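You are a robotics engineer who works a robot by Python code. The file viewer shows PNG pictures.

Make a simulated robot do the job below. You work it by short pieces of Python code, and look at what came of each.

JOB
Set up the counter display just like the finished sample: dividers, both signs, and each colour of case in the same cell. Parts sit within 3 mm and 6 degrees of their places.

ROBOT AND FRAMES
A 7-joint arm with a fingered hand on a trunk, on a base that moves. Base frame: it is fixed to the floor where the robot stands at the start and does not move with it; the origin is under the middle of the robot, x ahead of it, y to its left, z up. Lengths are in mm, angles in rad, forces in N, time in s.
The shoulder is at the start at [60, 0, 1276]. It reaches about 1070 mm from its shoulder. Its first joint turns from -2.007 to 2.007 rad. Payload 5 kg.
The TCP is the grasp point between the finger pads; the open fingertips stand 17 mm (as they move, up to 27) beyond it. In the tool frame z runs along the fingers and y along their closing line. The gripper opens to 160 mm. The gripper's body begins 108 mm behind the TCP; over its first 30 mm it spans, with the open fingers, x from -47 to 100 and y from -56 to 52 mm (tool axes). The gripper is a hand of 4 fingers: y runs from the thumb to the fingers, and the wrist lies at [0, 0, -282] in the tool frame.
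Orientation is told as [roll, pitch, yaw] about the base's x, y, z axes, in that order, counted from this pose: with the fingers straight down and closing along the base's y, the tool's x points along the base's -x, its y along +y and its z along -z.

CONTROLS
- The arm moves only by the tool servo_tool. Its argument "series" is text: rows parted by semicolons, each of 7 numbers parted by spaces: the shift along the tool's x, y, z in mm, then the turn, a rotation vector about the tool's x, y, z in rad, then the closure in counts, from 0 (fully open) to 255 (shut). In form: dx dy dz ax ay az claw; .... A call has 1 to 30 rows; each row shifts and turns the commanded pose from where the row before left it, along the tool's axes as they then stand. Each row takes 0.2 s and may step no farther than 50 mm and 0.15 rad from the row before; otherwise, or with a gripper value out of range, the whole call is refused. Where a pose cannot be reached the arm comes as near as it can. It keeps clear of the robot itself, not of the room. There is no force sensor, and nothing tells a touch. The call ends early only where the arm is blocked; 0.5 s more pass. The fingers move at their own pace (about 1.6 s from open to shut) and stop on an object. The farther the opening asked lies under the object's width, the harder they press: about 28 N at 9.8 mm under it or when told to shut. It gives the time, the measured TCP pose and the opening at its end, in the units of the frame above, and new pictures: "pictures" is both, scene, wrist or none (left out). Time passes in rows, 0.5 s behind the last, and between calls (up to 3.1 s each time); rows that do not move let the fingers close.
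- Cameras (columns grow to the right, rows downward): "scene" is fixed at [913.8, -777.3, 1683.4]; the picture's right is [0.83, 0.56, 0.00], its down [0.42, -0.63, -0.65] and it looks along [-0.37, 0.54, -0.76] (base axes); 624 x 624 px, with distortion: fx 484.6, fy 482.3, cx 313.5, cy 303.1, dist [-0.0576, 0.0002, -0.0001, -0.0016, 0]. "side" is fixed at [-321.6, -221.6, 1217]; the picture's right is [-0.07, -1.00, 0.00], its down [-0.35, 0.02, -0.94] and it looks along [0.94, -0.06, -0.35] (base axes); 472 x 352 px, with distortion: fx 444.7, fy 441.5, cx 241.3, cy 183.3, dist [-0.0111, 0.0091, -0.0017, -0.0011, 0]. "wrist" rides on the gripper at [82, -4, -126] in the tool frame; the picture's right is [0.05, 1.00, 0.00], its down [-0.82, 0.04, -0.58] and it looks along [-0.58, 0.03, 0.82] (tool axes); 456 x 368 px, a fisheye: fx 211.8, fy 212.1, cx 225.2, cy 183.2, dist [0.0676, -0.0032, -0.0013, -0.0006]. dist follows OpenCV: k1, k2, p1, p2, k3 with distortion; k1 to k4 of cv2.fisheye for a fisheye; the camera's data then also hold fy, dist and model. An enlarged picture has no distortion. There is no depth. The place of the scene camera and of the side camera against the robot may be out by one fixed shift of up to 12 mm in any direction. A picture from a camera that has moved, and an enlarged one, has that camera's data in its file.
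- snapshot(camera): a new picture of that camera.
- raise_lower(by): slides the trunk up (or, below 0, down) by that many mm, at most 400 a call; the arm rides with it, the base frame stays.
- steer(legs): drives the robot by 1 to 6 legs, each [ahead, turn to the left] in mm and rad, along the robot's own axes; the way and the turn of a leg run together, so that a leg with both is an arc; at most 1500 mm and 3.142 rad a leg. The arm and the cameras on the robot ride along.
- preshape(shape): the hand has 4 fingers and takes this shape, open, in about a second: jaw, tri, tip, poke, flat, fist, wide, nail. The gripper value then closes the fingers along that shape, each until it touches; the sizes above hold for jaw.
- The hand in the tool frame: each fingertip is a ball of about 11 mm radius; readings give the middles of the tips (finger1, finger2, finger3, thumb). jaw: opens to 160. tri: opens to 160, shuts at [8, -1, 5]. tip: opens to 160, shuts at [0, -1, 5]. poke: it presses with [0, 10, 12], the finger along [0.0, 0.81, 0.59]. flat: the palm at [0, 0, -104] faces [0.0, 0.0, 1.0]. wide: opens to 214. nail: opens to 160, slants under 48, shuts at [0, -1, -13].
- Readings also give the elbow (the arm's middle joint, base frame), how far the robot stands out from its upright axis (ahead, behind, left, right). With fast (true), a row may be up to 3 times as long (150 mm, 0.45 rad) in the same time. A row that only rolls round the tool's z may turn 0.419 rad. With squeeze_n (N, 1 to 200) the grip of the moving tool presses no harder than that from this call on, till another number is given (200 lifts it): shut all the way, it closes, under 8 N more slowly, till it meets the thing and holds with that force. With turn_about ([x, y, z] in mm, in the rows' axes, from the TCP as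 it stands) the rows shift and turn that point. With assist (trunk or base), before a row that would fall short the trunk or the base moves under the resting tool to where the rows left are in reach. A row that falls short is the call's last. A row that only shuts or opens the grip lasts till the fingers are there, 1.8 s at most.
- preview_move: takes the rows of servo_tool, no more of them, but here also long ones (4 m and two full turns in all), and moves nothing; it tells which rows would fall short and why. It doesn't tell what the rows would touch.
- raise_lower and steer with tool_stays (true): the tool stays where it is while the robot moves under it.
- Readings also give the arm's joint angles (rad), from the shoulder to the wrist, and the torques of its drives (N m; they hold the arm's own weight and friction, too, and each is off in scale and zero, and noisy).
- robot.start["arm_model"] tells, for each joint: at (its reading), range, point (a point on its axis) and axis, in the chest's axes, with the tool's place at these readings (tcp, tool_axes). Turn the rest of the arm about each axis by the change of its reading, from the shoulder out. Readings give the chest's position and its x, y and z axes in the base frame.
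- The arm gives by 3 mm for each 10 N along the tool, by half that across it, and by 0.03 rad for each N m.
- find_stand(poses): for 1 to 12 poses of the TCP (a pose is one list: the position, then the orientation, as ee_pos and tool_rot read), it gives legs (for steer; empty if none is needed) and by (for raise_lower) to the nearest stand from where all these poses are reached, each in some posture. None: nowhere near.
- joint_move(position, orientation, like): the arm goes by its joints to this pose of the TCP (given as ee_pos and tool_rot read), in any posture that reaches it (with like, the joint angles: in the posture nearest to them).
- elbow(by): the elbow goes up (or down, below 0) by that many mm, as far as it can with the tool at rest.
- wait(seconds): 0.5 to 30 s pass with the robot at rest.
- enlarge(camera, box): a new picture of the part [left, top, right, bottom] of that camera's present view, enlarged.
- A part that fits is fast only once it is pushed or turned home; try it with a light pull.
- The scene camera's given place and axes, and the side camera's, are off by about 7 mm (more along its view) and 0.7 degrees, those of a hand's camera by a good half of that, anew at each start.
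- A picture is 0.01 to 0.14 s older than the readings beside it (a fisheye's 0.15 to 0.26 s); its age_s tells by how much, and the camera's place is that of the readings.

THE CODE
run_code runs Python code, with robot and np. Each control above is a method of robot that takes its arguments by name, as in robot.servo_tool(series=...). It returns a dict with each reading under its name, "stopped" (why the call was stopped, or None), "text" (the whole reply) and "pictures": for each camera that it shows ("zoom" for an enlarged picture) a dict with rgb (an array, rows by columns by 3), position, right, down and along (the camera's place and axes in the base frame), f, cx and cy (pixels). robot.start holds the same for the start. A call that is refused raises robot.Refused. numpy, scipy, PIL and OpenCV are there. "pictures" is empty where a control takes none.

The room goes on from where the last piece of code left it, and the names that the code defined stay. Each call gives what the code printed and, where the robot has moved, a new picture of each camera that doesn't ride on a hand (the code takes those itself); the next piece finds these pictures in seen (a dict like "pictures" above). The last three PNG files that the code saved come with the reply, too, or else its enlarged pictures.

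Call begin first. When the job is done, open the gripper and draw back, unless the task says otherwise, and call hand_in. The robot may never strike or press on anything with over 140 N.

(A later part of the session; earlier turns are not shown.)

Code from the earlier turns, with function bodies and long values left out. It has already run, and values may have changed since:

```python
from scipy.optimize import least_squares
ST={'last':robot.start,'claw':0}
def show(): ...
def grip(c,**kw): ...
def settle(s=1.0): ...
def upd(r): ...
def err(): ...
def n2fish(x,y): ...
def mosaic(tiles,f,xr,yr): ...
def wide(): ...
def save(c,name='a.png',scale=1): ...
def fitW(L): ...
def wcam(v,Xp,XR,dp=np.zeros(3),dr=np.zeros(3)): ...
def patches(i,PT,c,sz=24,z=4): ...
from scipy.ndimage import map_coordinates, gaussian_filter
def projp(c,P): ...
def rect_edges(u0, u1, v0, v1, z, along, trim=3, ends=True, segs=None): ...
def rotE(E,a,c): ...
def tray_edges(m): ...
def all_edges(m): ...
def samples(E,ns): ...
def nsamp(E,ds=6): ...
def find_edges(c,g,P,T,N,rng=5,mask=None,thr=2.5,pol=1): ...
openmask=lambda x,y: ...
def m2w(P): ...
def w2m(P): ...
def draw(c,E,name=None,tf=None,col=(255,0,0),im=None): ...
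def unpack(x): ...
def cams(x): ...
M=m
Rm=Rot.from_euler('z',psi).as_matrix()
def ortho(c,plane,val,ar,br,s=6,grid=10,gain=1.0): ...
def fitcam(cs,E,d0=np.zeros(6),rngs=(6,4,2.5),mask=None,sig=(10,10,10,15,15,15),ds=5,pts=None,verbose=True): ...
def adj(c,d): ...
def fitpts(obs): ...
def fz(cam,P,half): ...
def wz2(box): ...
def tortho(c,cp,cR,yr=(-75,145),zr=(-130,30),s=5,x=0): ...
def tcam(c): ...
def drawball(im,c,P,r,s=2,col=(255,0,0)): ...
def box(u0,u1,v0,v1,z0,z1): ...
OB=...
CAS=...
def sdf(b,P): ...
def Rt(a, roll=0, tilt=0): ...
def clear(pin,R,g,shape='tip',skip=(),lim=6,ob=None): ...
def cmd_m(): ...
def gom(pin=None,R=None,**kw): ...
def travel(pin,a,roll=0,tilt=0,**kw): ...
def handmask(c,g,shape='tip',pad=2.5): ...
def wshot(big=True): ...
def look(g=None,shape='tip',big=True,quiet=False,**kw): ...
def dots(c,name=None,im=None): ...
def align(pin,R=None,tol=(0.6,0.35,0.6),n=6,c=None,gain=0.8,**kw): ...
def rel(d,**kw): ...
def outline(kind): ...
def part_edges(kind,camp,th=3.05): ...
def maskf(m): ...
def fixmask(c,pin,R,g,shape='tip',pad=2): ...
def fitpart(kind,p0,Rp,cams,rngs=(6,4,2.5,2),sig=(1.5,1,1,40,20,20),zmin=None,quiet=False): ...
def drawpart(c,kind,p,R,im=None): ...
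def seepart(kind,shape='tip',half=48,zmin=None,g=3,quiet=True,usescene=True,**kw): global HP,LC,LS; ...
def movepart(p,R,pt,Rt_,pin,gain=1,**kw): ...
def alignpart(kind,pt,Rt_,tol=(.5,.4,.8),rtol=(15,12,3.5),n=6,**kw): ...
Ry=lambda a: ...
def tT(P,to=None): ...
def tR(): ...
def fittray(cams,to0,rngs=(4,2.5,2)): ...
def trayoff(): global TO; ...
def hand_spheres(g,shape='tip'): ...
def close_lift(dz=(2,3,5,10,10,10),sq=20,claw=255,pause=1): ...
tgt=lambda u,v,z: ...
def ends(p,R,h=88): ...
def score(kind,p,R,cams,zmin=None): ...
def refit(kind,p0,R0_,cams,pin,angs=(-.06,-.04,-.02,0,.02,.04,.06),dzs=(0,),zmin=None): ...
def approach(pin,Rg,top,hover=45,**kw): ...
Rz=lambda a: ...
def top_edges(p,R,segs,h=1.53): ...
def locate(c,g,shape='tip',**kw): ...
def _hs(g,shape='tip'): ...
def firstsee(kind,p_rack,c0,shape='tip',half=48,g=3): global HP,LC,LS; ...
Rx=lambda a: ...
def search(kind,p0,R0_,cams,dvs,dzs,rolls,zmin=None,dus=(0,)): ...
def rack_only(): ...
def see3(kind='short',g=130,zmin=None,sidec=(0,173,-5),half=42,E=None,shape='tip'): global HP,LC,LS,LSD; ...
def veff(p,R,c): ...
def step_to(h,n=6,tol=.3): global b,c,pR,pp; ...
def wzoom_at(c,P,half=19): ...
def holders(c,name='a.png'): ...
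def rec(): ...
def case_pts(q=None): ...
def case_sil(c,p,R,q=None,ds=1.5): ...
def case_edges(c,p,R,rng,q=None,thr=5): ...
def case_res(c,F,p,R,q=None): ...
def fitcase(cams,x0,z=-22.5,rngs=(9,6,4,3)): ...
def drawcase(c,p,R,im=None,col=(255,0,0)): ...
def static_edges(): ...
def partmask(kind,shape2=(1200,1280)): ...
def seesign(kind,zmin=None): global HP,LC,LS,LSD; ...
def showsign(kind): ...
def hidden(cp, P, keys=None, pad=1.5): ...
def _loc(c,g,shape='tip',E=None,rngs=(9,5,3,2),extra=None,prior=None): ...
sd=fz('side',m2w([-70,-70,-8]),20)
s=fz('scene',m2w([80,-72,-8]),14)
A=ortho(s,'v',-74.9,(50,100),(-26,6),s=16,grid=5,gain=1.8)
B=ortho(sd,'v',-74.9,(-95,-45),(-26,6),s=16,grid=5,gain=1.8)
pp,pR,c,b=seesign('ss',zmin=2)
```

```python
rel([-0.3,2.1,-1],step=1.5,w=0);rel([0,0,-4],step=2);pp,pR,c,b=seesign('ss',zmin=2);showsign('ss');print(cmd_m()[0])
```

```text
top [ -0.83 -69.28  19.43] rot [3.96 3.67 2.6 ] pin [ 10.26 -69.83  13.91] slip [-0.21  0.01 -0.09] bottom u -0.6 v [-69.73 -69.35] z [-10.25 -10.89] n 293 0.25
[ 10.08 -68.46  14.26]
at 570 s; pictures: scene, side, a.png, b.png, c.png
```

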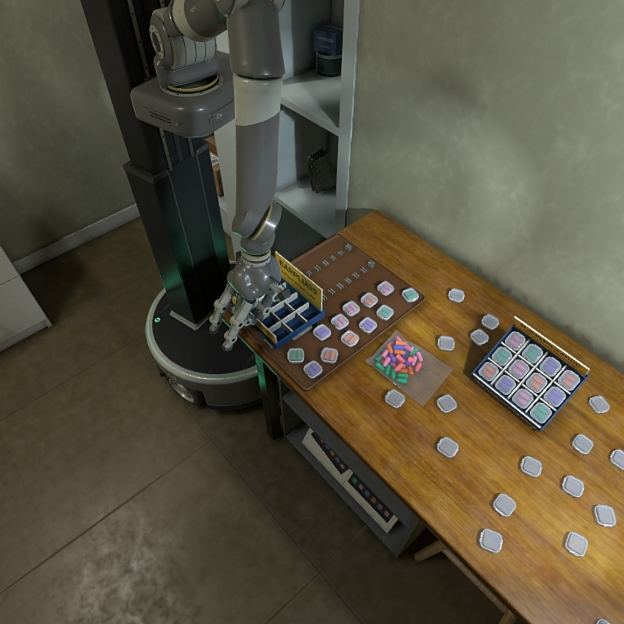

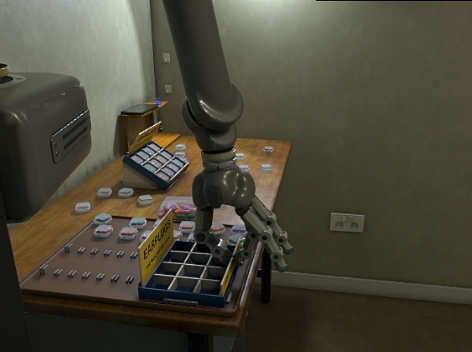

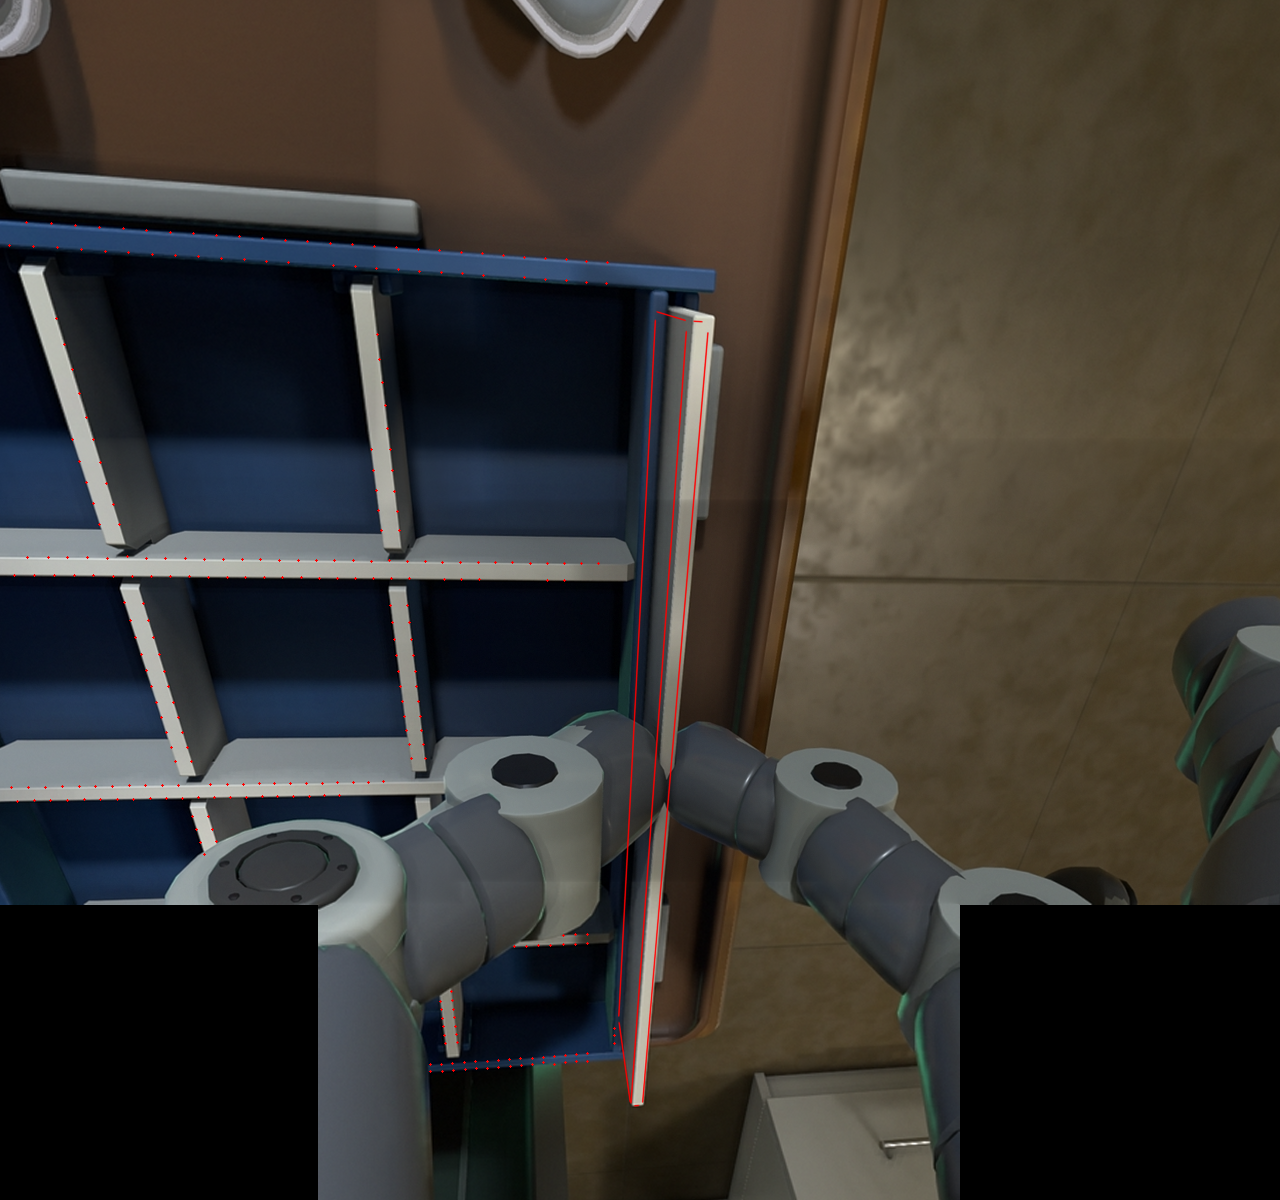

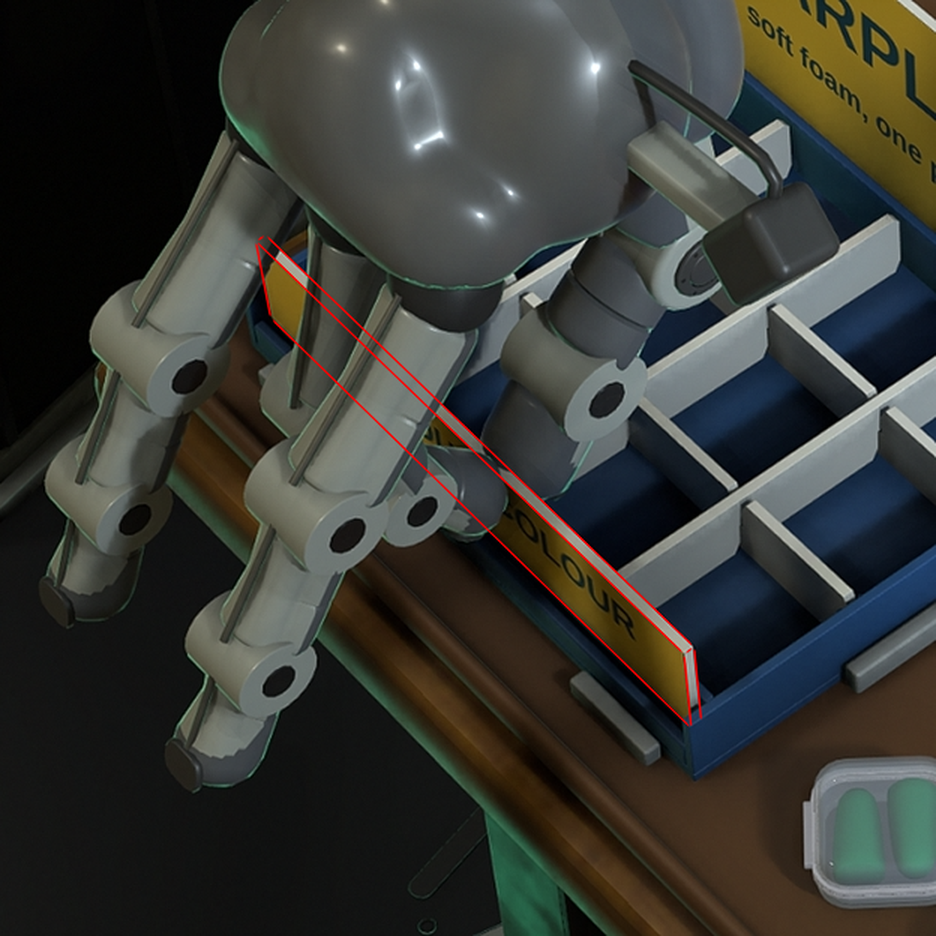

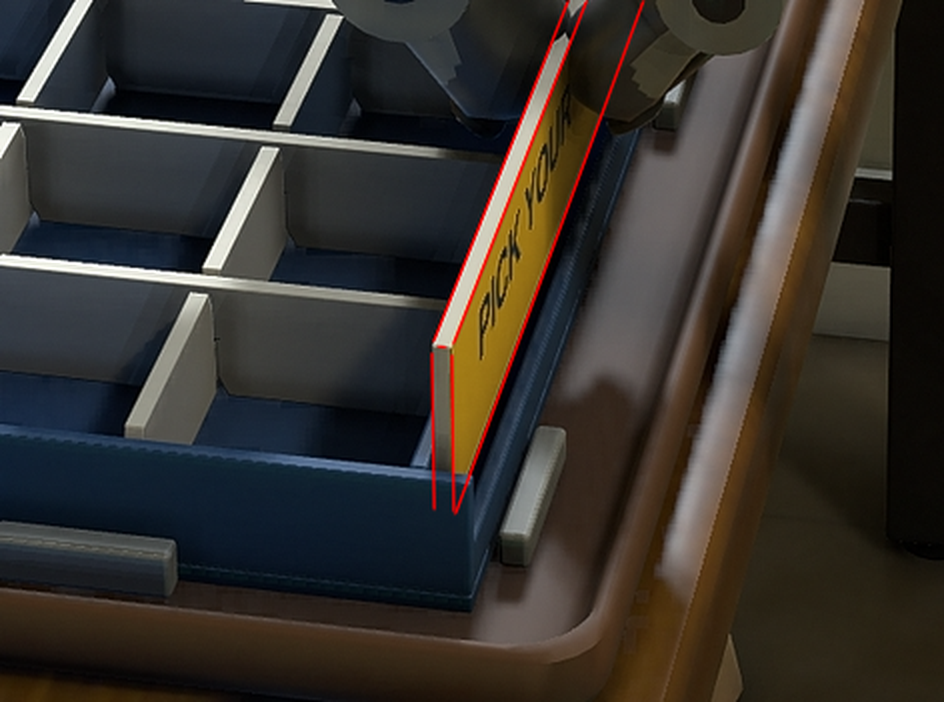

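```python
rel([0,0,-4.0],step=1.5);pp,pR,c,b=seesign('ss',zmin=2);print(cmd_m()[0])
sd=fz('side',m2w([-70,-70,-8]),20);s=fz('scene',m2w([70,-72,-8]),18)
gm=lambda c,g=.55:np.clip(255*(c['rgb']/255.)**g,0,255).astype(np.uint8)
save(gm(sd),'b.png',2);save(gm(s),'c.png',1.2);save(drawpart(LC,'ss',pp,pR),'a.png',.7)
```

```text
top [ -0.85 -69.4   16.25] rot [-2.75  4.    2.54] pin [ 10.42 -69.93  10.7 ] slip [-0.18  0.03 -0.03] bottom u -0.6 v [-70.05 -69.68] z [-13.41 -14.09] n 289 0.23
[ 10.08 -68.47  10.26]
at 572 s; pictures: scene, side, b.png, c.png, a.png
```

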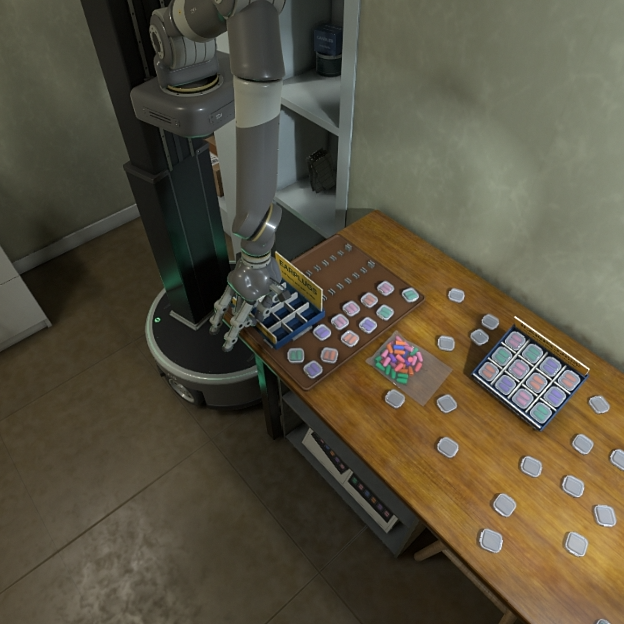

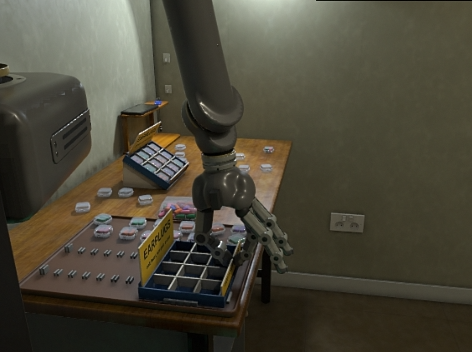

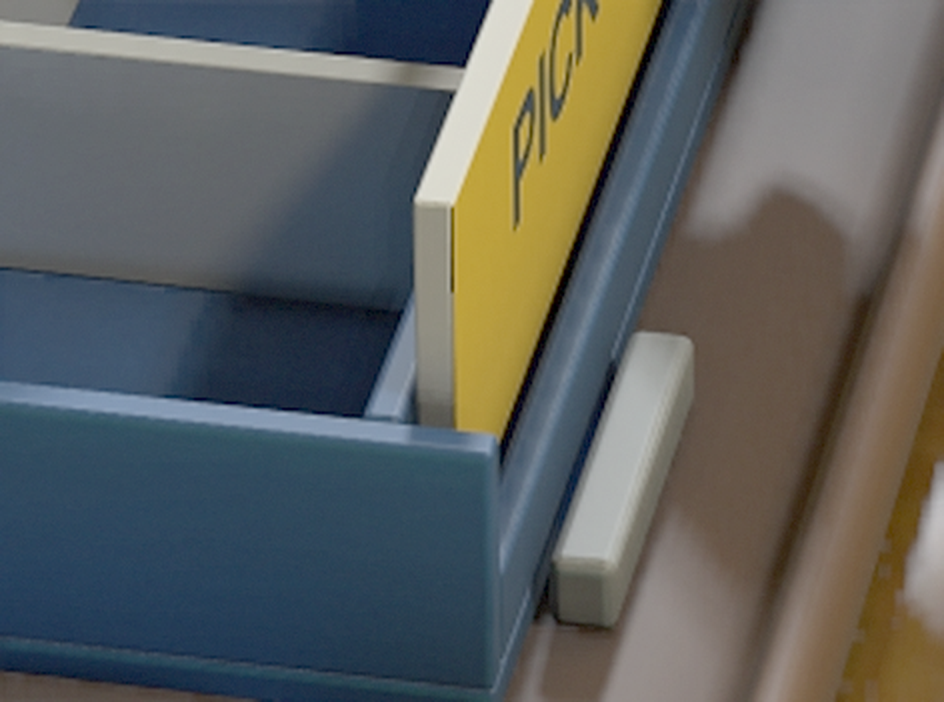

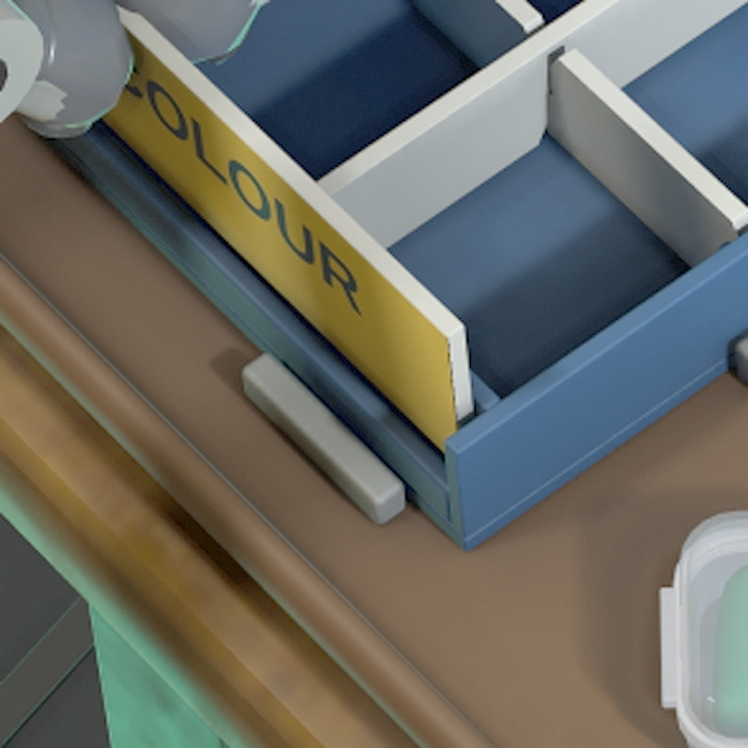

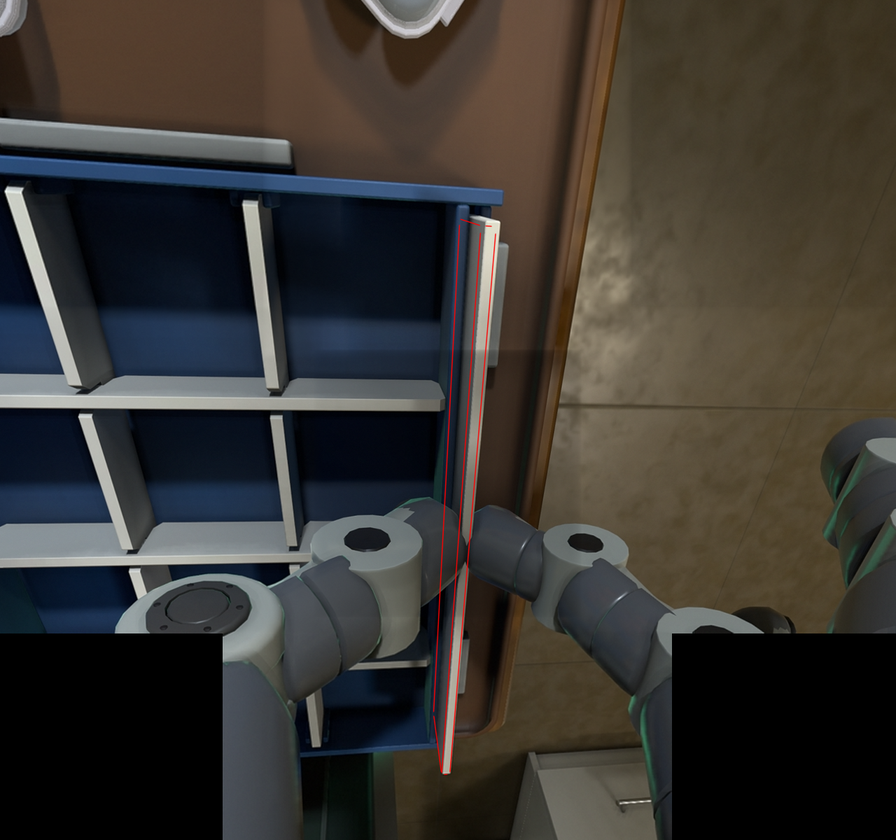

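```python
rel([0.5,-0.3,-1.3],step=1);c=look();grip(240);settle(1.0)
rel([0,0,15],step=3,w=0);rel([0,0,30],step=8)
c=look();s=fz('scene',m2w([0,-70,0]),50);sd=fz('side',m2w([-40,-70,0]),42);s['mask']=fixmask(s,c['pin'],c['R'],10);sd['mask']=fixmask(sd,c['pin'],c['R'],10,pad=3)
ps,Rs=fitpart('ss',np.array([0,-70,10.5]),np.eye(3),[c,s,sd],rngs=(8,5,3,2),sig=(1.5,2,2,40,8,8),zmin=2)
save(drawpart(c,'ss',ps,Rs),'a.png',.7);save(drawpart(s,'ss',ps,Rs),'b.png',1.5);save(drawpart(sd,'ss',ps,Rs),'c.png',2)
```

```text
pin [ 11.07 -69.53   9.21] dev [ 0.3  -0.87  0.25  0.48  0.22 -2.06] n 349 med 0.33 sd [0.02 0.02 0.05] read [ 1.5  -0.71  0.22]
pin [ 10.05 -69.85  54.75] dev [-0.78 -0.91  0.79 -0.16 -0.53 -1.79] n 400 med 0.31 sd [0.04 0.04 0.06] read [ 0.72 -1.65 -0.94]
part [  2.17 -70.25  10.64] rot [ 2.33  2.1  -0.08] d [ 2.17 -0.25  0.14  2.33  2.1  -0.08] [115, 81, 114] [0.28, 0.21, 0.12]
at 579 s; pictures: scene, side, a.png, b.png, c.png
```

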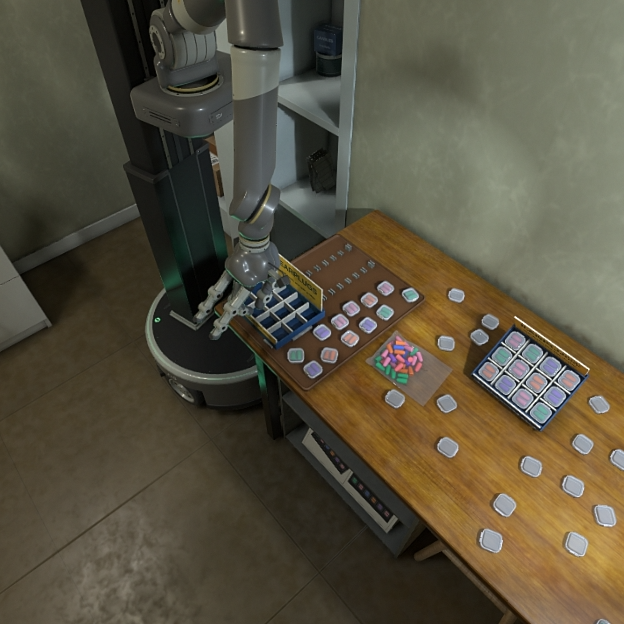

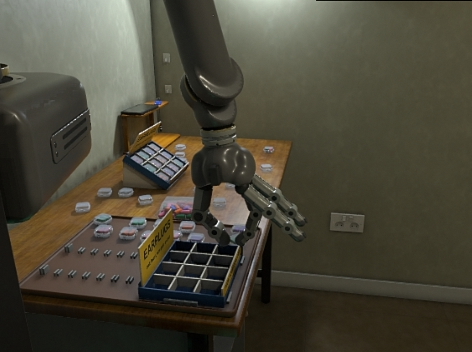

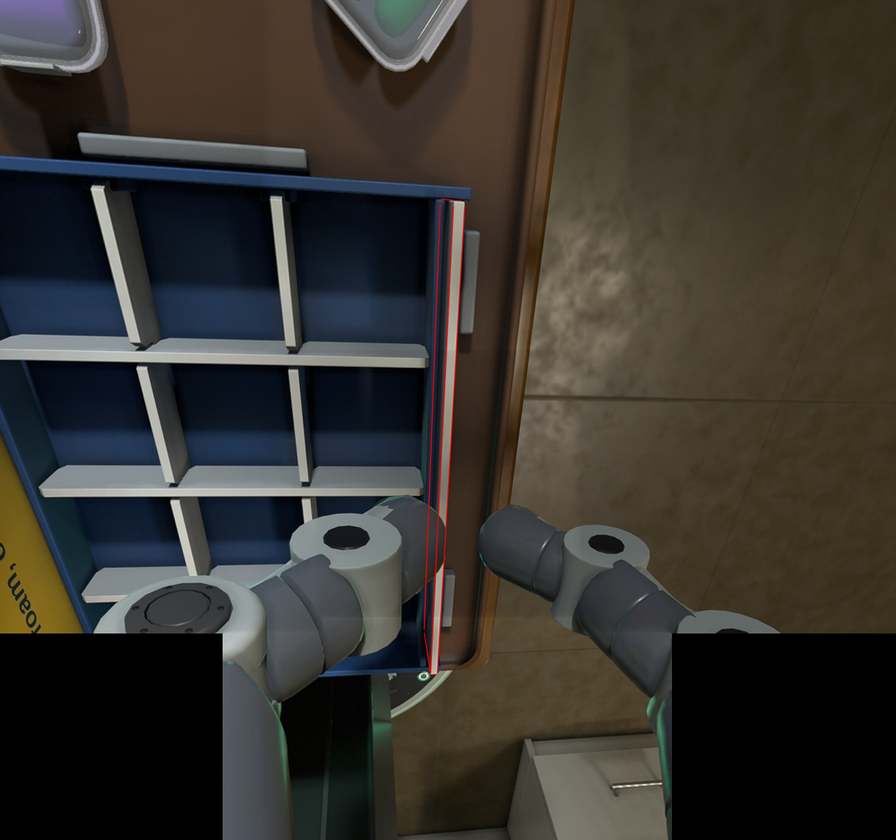

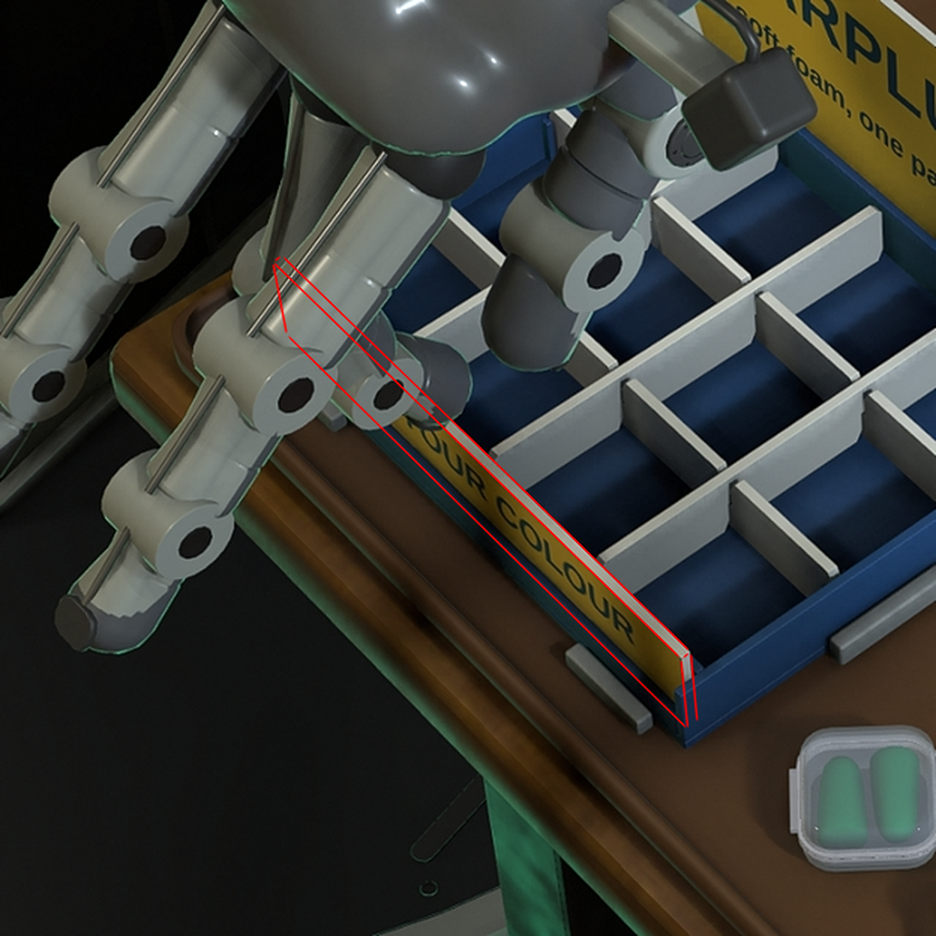

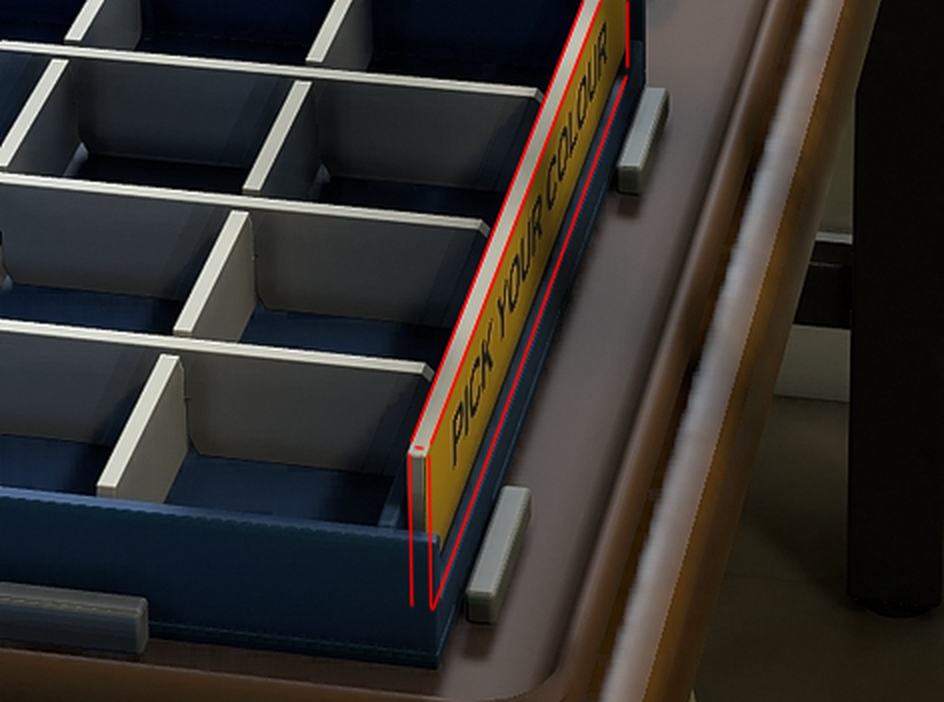

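```python
OB['ss']=box(-86.5,88.3,-71.8,-68.7,-19.5,10.6)
Rg=Rt(np.pi,-0.1)
gom([13,-69.6,25],Rg,step=8);c=align([13,-70.25,24],Rg,tol=(1,.5,1),n=3)
rel([0,0,-9],step=3);c=align([13,-70.25,15],Rg,tol=(1,.4,.8),n=3)
rel([0,0,-5.6],step=2);c=align([13,-70.25,9.3],Rg,tol=(1,.4,.4),n=4)
c0=c;save(dots(c),'a.png',.7)
```

```text
aligned 0 pin [ 13.12 -69.86  23.96] err [-0.12 -0.39  0.04] rot [-0.33 -0.42  2.56] n 185 med 0.18
aligned 1 pin [ 13.32 -70.56  14.71] err [-0.32  0.31  0.29] rot [-3.15  1.22  2.36] n 159 med 0.17
aligned 4 pin [ 12.32 -70.38   9.25] err [0.68 0.13 0.05] rot [-2.15  1.    2.2 ] n 160 med 0.18
at 590 s; pictures: scene, side, a.png
```

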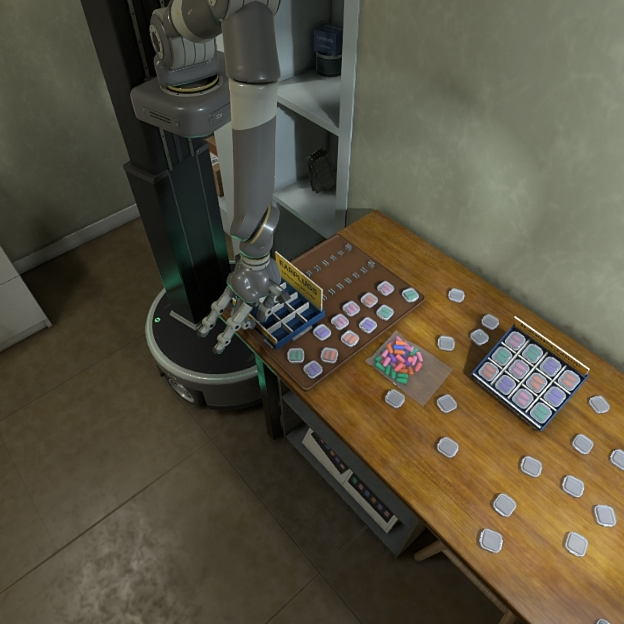

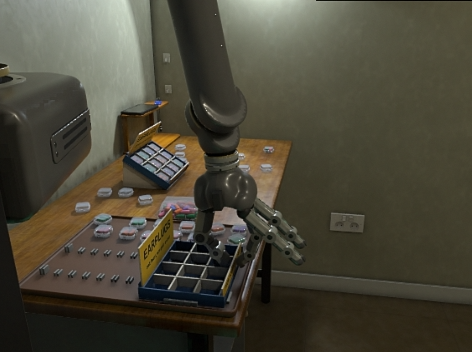

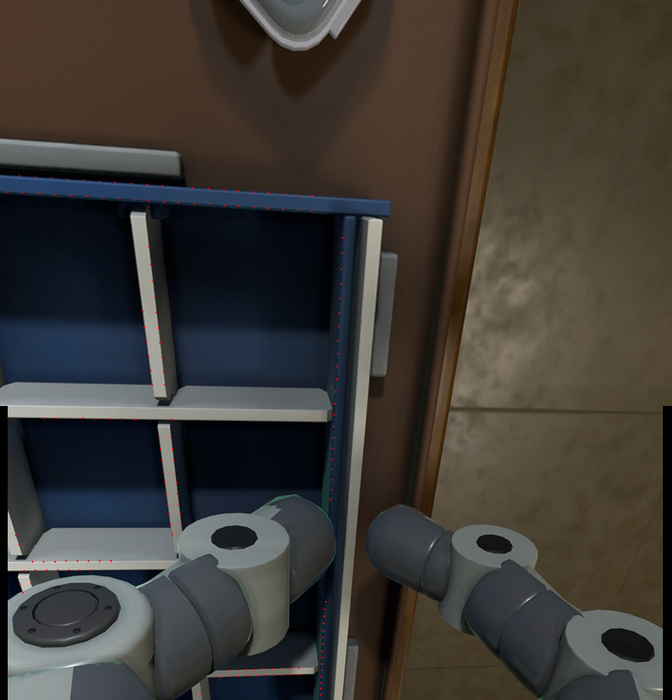

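```python
grip(255,squeeze_n=7);settle(1.0);print(ST['last']['opening'])
def seess():
    c=look(g=3,quiet=True);s=fz('scene',m2w([0,-70,0]),50);sd=fz('side',m2w([-40,-70,0]),42);s['mask']=fixmask(s,c['pin'],c['R'],10);sd['mask']=fixmask(sd,c['pin'],c['R'],10,pad=3)
    p,R=fitpart('ss',ps,np.eye(3),[c,s,sd],rngs=(8,5,3,2),sig=(2.5,2,2,40,8,8),zmin=2);print('pin',c['pin']);save(drawpart(c,'ss',p,R),'a.png',.7);return p,R
ps,Rs=seess()
rel([-2.3,0,0.2],step=1);ps,Rs=seess()
```

```text
1.1
part [  2.22 -69.7   11.21] rot [16.2  -3.44 -0.19] d [ 0.05  0.55  0.57 16.2  -3.44 -0.16] [125, 72, 91] [0.35, 0.23, 0.21]
pin [ 12.38 -70.36   9.13]
part [  2.24 -70.47  11.56] rot [137.9   -2.9   -0.01] d [  0.02  -0.78   0.36 137.9   -2.89   0.19] [120, 74, 93] [0.19, 0.39, 0.35]
pin [  9.92 -70.95   9.52]
at 594 s; pictures: scene, side, a.png
```

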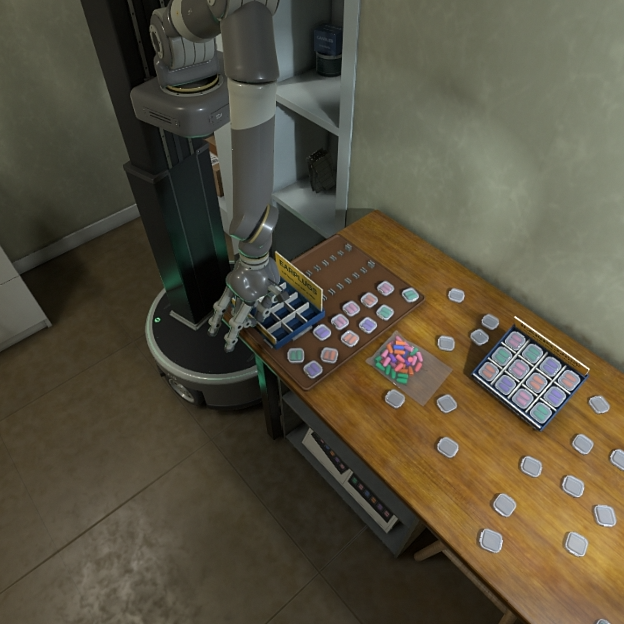

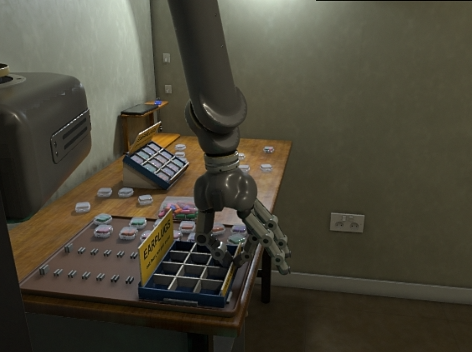

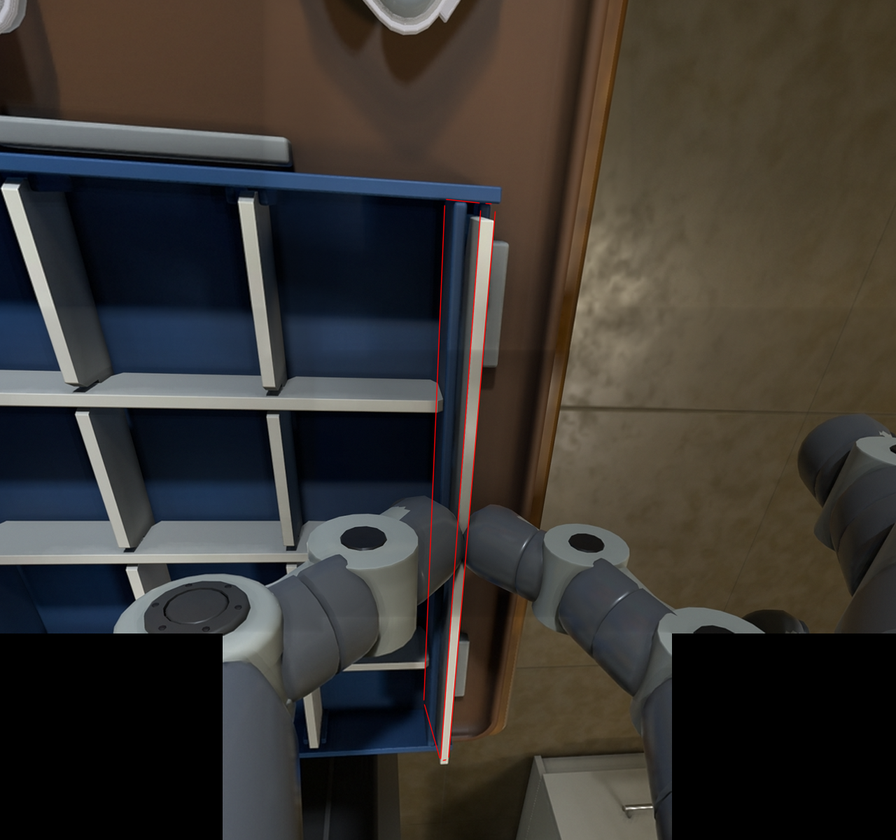

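```python
rel([0,0.4,-0.3],step=1,w=0.5);grip(240);settle(1.0)
rel([0,0,15],step=3,w=0);rel([0,0,30],step=8)
ps=np.array([-0.2,-70.2,10.6]);ps,Rs=seess();t=trayoff()
```

```text
part [ -0.14 -69.79  10.62] rot [-69.04   2.83  -1.1 ] d [  0.06   0.41   0.02 -69.04   2.87  -1.  ] [109, 79, 111] [0.3, 0.11, 0.06]
pin [  9.1  -70.44  53.55]
tray offset [-0.35  0.84 -0.59]
at 601 s; pictures: scene, side, a.png
```

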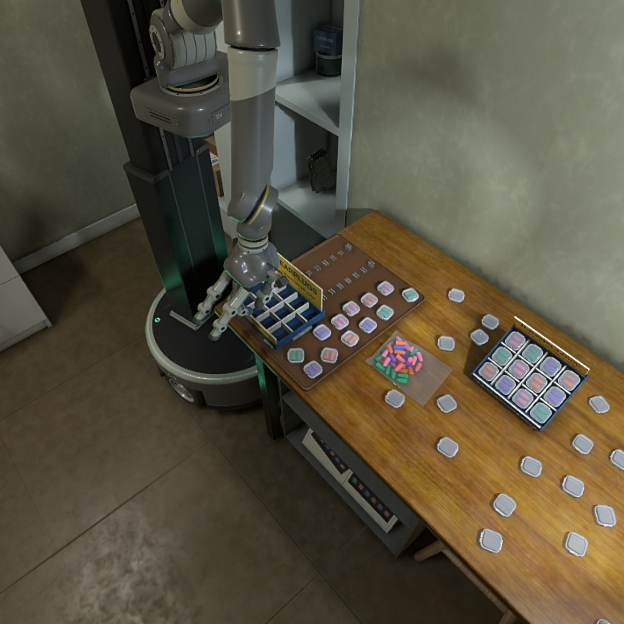

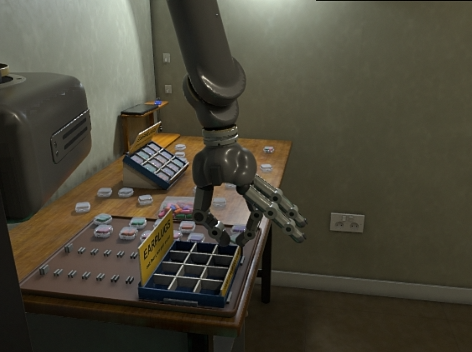

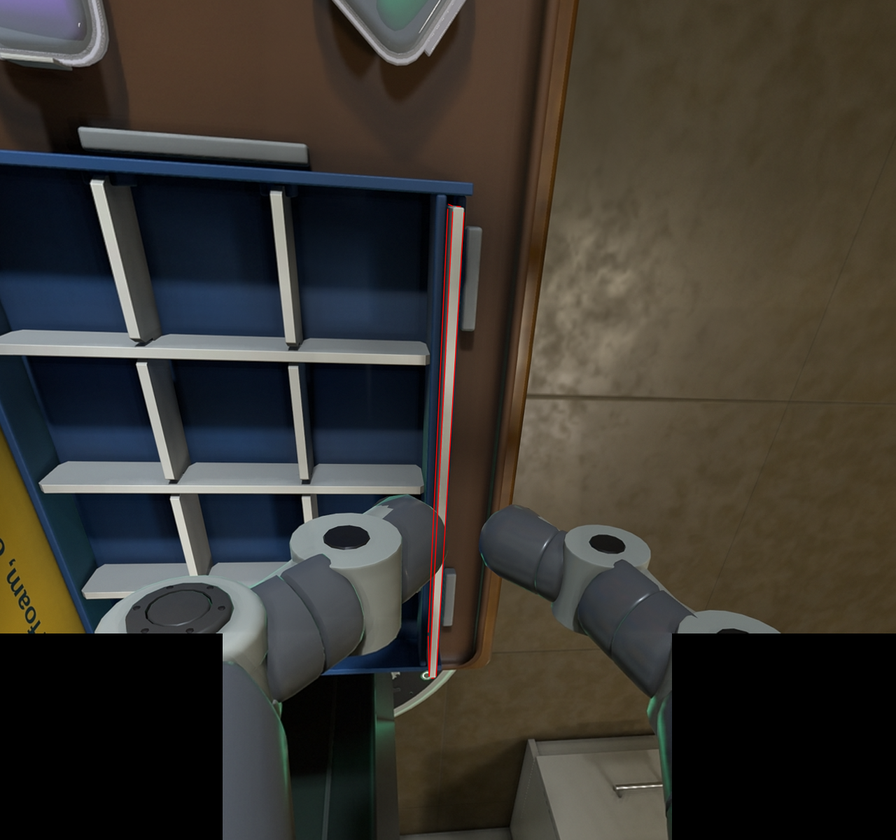

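```python
OB['ss']=box(-86.5,86.3,-71.6,-68.3,-19.5,10.7)
def fittray(cams,to0,rngs=(4,2.5,2)):
    E=tray_edges(M);P,T,N=samples(E,nsamp(E,2));to=np.array(to0,float)
    gs=[gaussian_filter(c['rgb'][...,2].astype(np.float32),0.6) for c in cams];H=[hidden(w2m(c['position']),tT(P,to),pad=1.0) for c in cams]
    for rng in rngs:
        F=[find_edges(c,g,m2w(tT(P,to)),T@Rm.T,N@Rm.T,rng,maskf(c['mask']) if 'mask' in c else None) for c,g in zip(cams,gs)]
        F=[(ok&~h,q,n,o) for (ok,q,n,o),h in zip(F,H)]
        def res(x):
            r=np.concatenate([np.sum((projp(c,m2w(tT(P[ok],x)))-q[ok])*n[ok],1) for c,(ok,q,n,o) in zip(cams,F)]);return r/np.sqrt(1+(r/.6)**2)**.8
        to=least_squares(res,to).x
    return to
t=trayoff()
for k in ['rimR','rimL','rimF','rimB','stopR','P1','S45','L1']: print(k,OB[k])
CELL={(r,c):np.array([[-67.7,-22.5,22.5,67.7][c],[45.8,0.7,-44.4][r]]) for r in range(3) for c in range(4)}
COL=['PGVO','GPOV','OVPG']
for k,(u,v,y) in CAS.items():
    for a0 in(np.pi/2,1.5*np.pi):
        print(k,'%.2f'%a0,clear(np.array([u,v,-7.7]),Rt(a0+np.radians(y),-0.02),39,skip=('mat',k),lim=2.5))
for (r,c_),uv in CELL.items():
    for a0 in(np.pi/2,1.5*np.pi):
        print(r,c_,'%.2f'%a0,clear(np.array([*uv,12.]),Rt(a0,-0.02),33.5,lim=4))
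```

```text
tray offset [-0.35  0.75 -0.08]
rimR (array([218.25, 109.  , -20.65]), array([  2.25, 201.  ,   4.35]), 0.0, 0.0)
rimL (array([-109.,  109.,  -20.]), array([  3., 201.,   5.]), 0.0, 0.0)
rimF (array([ 51., -90., -20.]), array([161.,   3.,   5.]), 0.0, 0.0)
rimB (array([ 51., 308., -20.]), array([161.,   3.,   5.]), 0.0, 0.0)
stopR (array([ 95. ,   0. , -17.5]), array([ 2.5, 30. ,  4.5]), 0.0, 0.0)
P1 (array([130.26, 253.03, -14.3 ]), array([17.7, 18.3,  8.2]), np.float64(-0.009006975322072567), 8.0)
S45 (array([45.  ,  0.5 , -9.75]), array([ 1.5 , 65.5 , 10.25]), 0.0, 0.0)
L1 (array([ 0.  , 23.2 , -9.75]), array([88.  ,  1.5 , 10.25]), 0.0, 0.0)
P1 1.57 {}
P1 4.71 {}
O1 1.57 {'G3': (-8.7, 'thumb')}
O1 4.71 {'G3': (-7.4, 'finger')}
P2 1.57 {'V2': (0.1, 'thumb')}
P2 4.71 {'V2': (-0.4, 'finger')}
P3 1.57 {'wro': (-2.6, 'spare+30'), 'wri': (-0.1, 'spare+30'), 'O2': (-9.4, 'thumb'), 'S0': (1.4, 'spare+30'), 'bs': (-8.0, 'spare+30')}
P3 4.71 {'O2': (-7.7, 'finger')}
V1 1.57 {'P3': (-7.5, 'finger')}
V1 4.71 {'P3': (-9.0, 'thumb')}
G1 1.57 {}
G1 4.71 {'wr': (1.8, 'finger')}
G2 1.57 {'rimB': (-3.8, 'thumb')}
G2 4.71 {'rimB': (-3.3, 'finger')}
G3 1.57 {'rimR': (-3.1, 'thumb'), 'O1': (-7.1, 'finger')}
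G3 4.71 {'rimR': (-2.1, 'fingernail'), 'O1': (-8.2, 'thumb')}
V2 1.57 {'rimR': (-3.1, 'thumb'), 'P2': (0.3, 'finger')}
V2 4.71 {'rimR': (-2.1, 'fingernail'), 'P2': (0.9, 'thumb')}
O2 1.57 {'V2': (-3.4, 'thumb'), 'O3': (0.0, 'finger')}
O2 4.71 {'V2': (-3.3, 'finger'), 'O3': (0.7, 'thumb')}
O3 1.57 {'V3': (-1.1, 'finger')}
O3 4.71 {'wro': (-1.2, 'spare+30'), 'rimR': (1.8, 'thumb'), 'V3': (-2.1, 'thumb'), 'bs': (0.1, 'spare+30')}
V3 1.57 {'wfi': (0.2, 'spare+30'), 'rimR': (-3.0, 'thumb'), 'G1': (-9.6, 'finger'), 'ss': (-10.8, 'spare+30')}
V3 4.71 {'rimR': (-2.2, 'finger'), 'G1': (-10.6, 'thumb')}
0 0 1.57 {'wl': (1.5, 'fingernail'), 'S-45': (0.7, 'thumb')}
0 0 4.71 {'wl': (1.3, 'thumb'), 'S-45': (1.1, 'finger'), 'bs': (-10.3, 'spare+30')}
0 1 1.57 {'S0': (0.7, 'thumb'), 'S-45': (1.1, 'finger'), 'bs': (3.3, 'spare-30')}
0 1 4.71 {'S0': (1.1, 'finger'), 'S-45': (0.7, 'thumb'), 'bs': (-10.3, 'spare+30')}
0 2 1.57 {'S0': (1.1, 'finger'), 'S45': (0.7, 'thumb'), 'bs': (-10.3, 'spare-30')}
0 2 4.71 {'S0': (0.7, 'thumb'), 'S45': (1.1, 'finger')}
0 3 1.57 {'wr': (1.3, 'thumb'), 'S45': (1.1, 'finger'), 'bs': (-10.3, 'spare-30')}
0 3 4.71 {'wr': (1.5, 'fingernail'), 'S45': (0.7, 'thumb')}
1 0 1.57 {'wl': (1.5, 'fingernail'), 'S-45': (0.7, 'thumb')}
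1 0 4.71 {'wl': (1.3, 'thumb'), 'S-45': (1.1, 'finger')}
1 1 1.57 {'S0': (0.7, 'thumb'), 'S-45': (1.1, 'finger')}
1 1 4.71 {'S0': (1.1, 'finger'), 'S-45': (0.7, 'thumb')}
1 2 1.57 {'S0': (1.1, 'finger'), 'S45': (0.7, 'thumb')}
1 2 4.71 {'S0': (0.7, 'thumb'), 'S45': (1.1, 'finger')}
1 3 1.57 {'wr': (1.3, 'thumb'), 'S45': (1.1, 'finger')}
1 3 4.71 {'wr': (1.5, 'fingernail'), 'S45': (0.7, 'thumb')}
2 0 1.57 {'wl': (1.5, 'fingernail'), 'S-45': (0.7, 'thumb')}
2 0 4.71 {'wl': (1.3, 'thumb'), 'S-45': (1.1, 'finger')}
2 1 1.57 {'S0': (0.7, 'thumb'), 'S-45': (1.1, 'finger')}
2 1 4.71 {'S0': (1.1, 'finger'), 'S-45': (0.7, 'thumb')}
2 2 1.57 {'S0': (1.1, 'finger'), 'S45': (0.7, 'thumb')}
2 2 4.71 {'S0': (0.7, 'thumb'), 'S45': (1.1, 'finger')}
2 3 1.57 {'wr': (1.3, 'thumb'), 'S45': (1.1, 'finger')}
2 3 4.71 {'wr': (1.5, 'fingernail'), 'S45': (0.7, 'thumb')}
at 601 s; pictures: 2309_zoom.png
```

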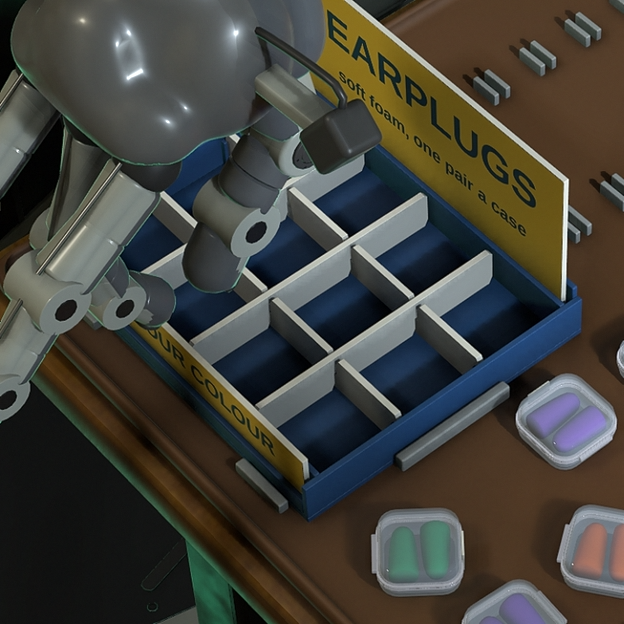

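```python
z=robot.enlarge(camera='scene',box=[465,310,595,440])['pictures']['zoom'];save(z,'b.png',1.6)
p_,_=cmd_m();gom([p_[0],p_[1],125],Rt(np.pi,-0.02),step=20,w=0);grip(190,squeeze_n=8)
travel([130,253,125],np.pi/2,-0.02,step=25,w=0);gom([130.3,253,30],step=15);show();print(ST['last']['fingertips'])
c=look();save(dots(c),'a.png')
```

```text
t 609.4 pos [613.7, 23.2, 814.9] rot [0.02, -0.003, 1.323] open 39.7 q [-0.483, 1.171, -0.592, 1.648, 0.787, 0.787, 2.531]
[[29.9, 124.4, -15.2], [-0.6, 30.9, 5.6], [-30.4, 124.5, -15.1], [-0.3, -33.9, 3.9]]
pin [129.31 253.29  29.08] dev [-0.89  0.53 -0.92  0.    0.    0.  ] n 0 med 9.00 sd [0.3 0.3 0.3] read [ 0.38 -0.23  0.39]
at 609 s; pictures: scene, side, b.png, a.png
```

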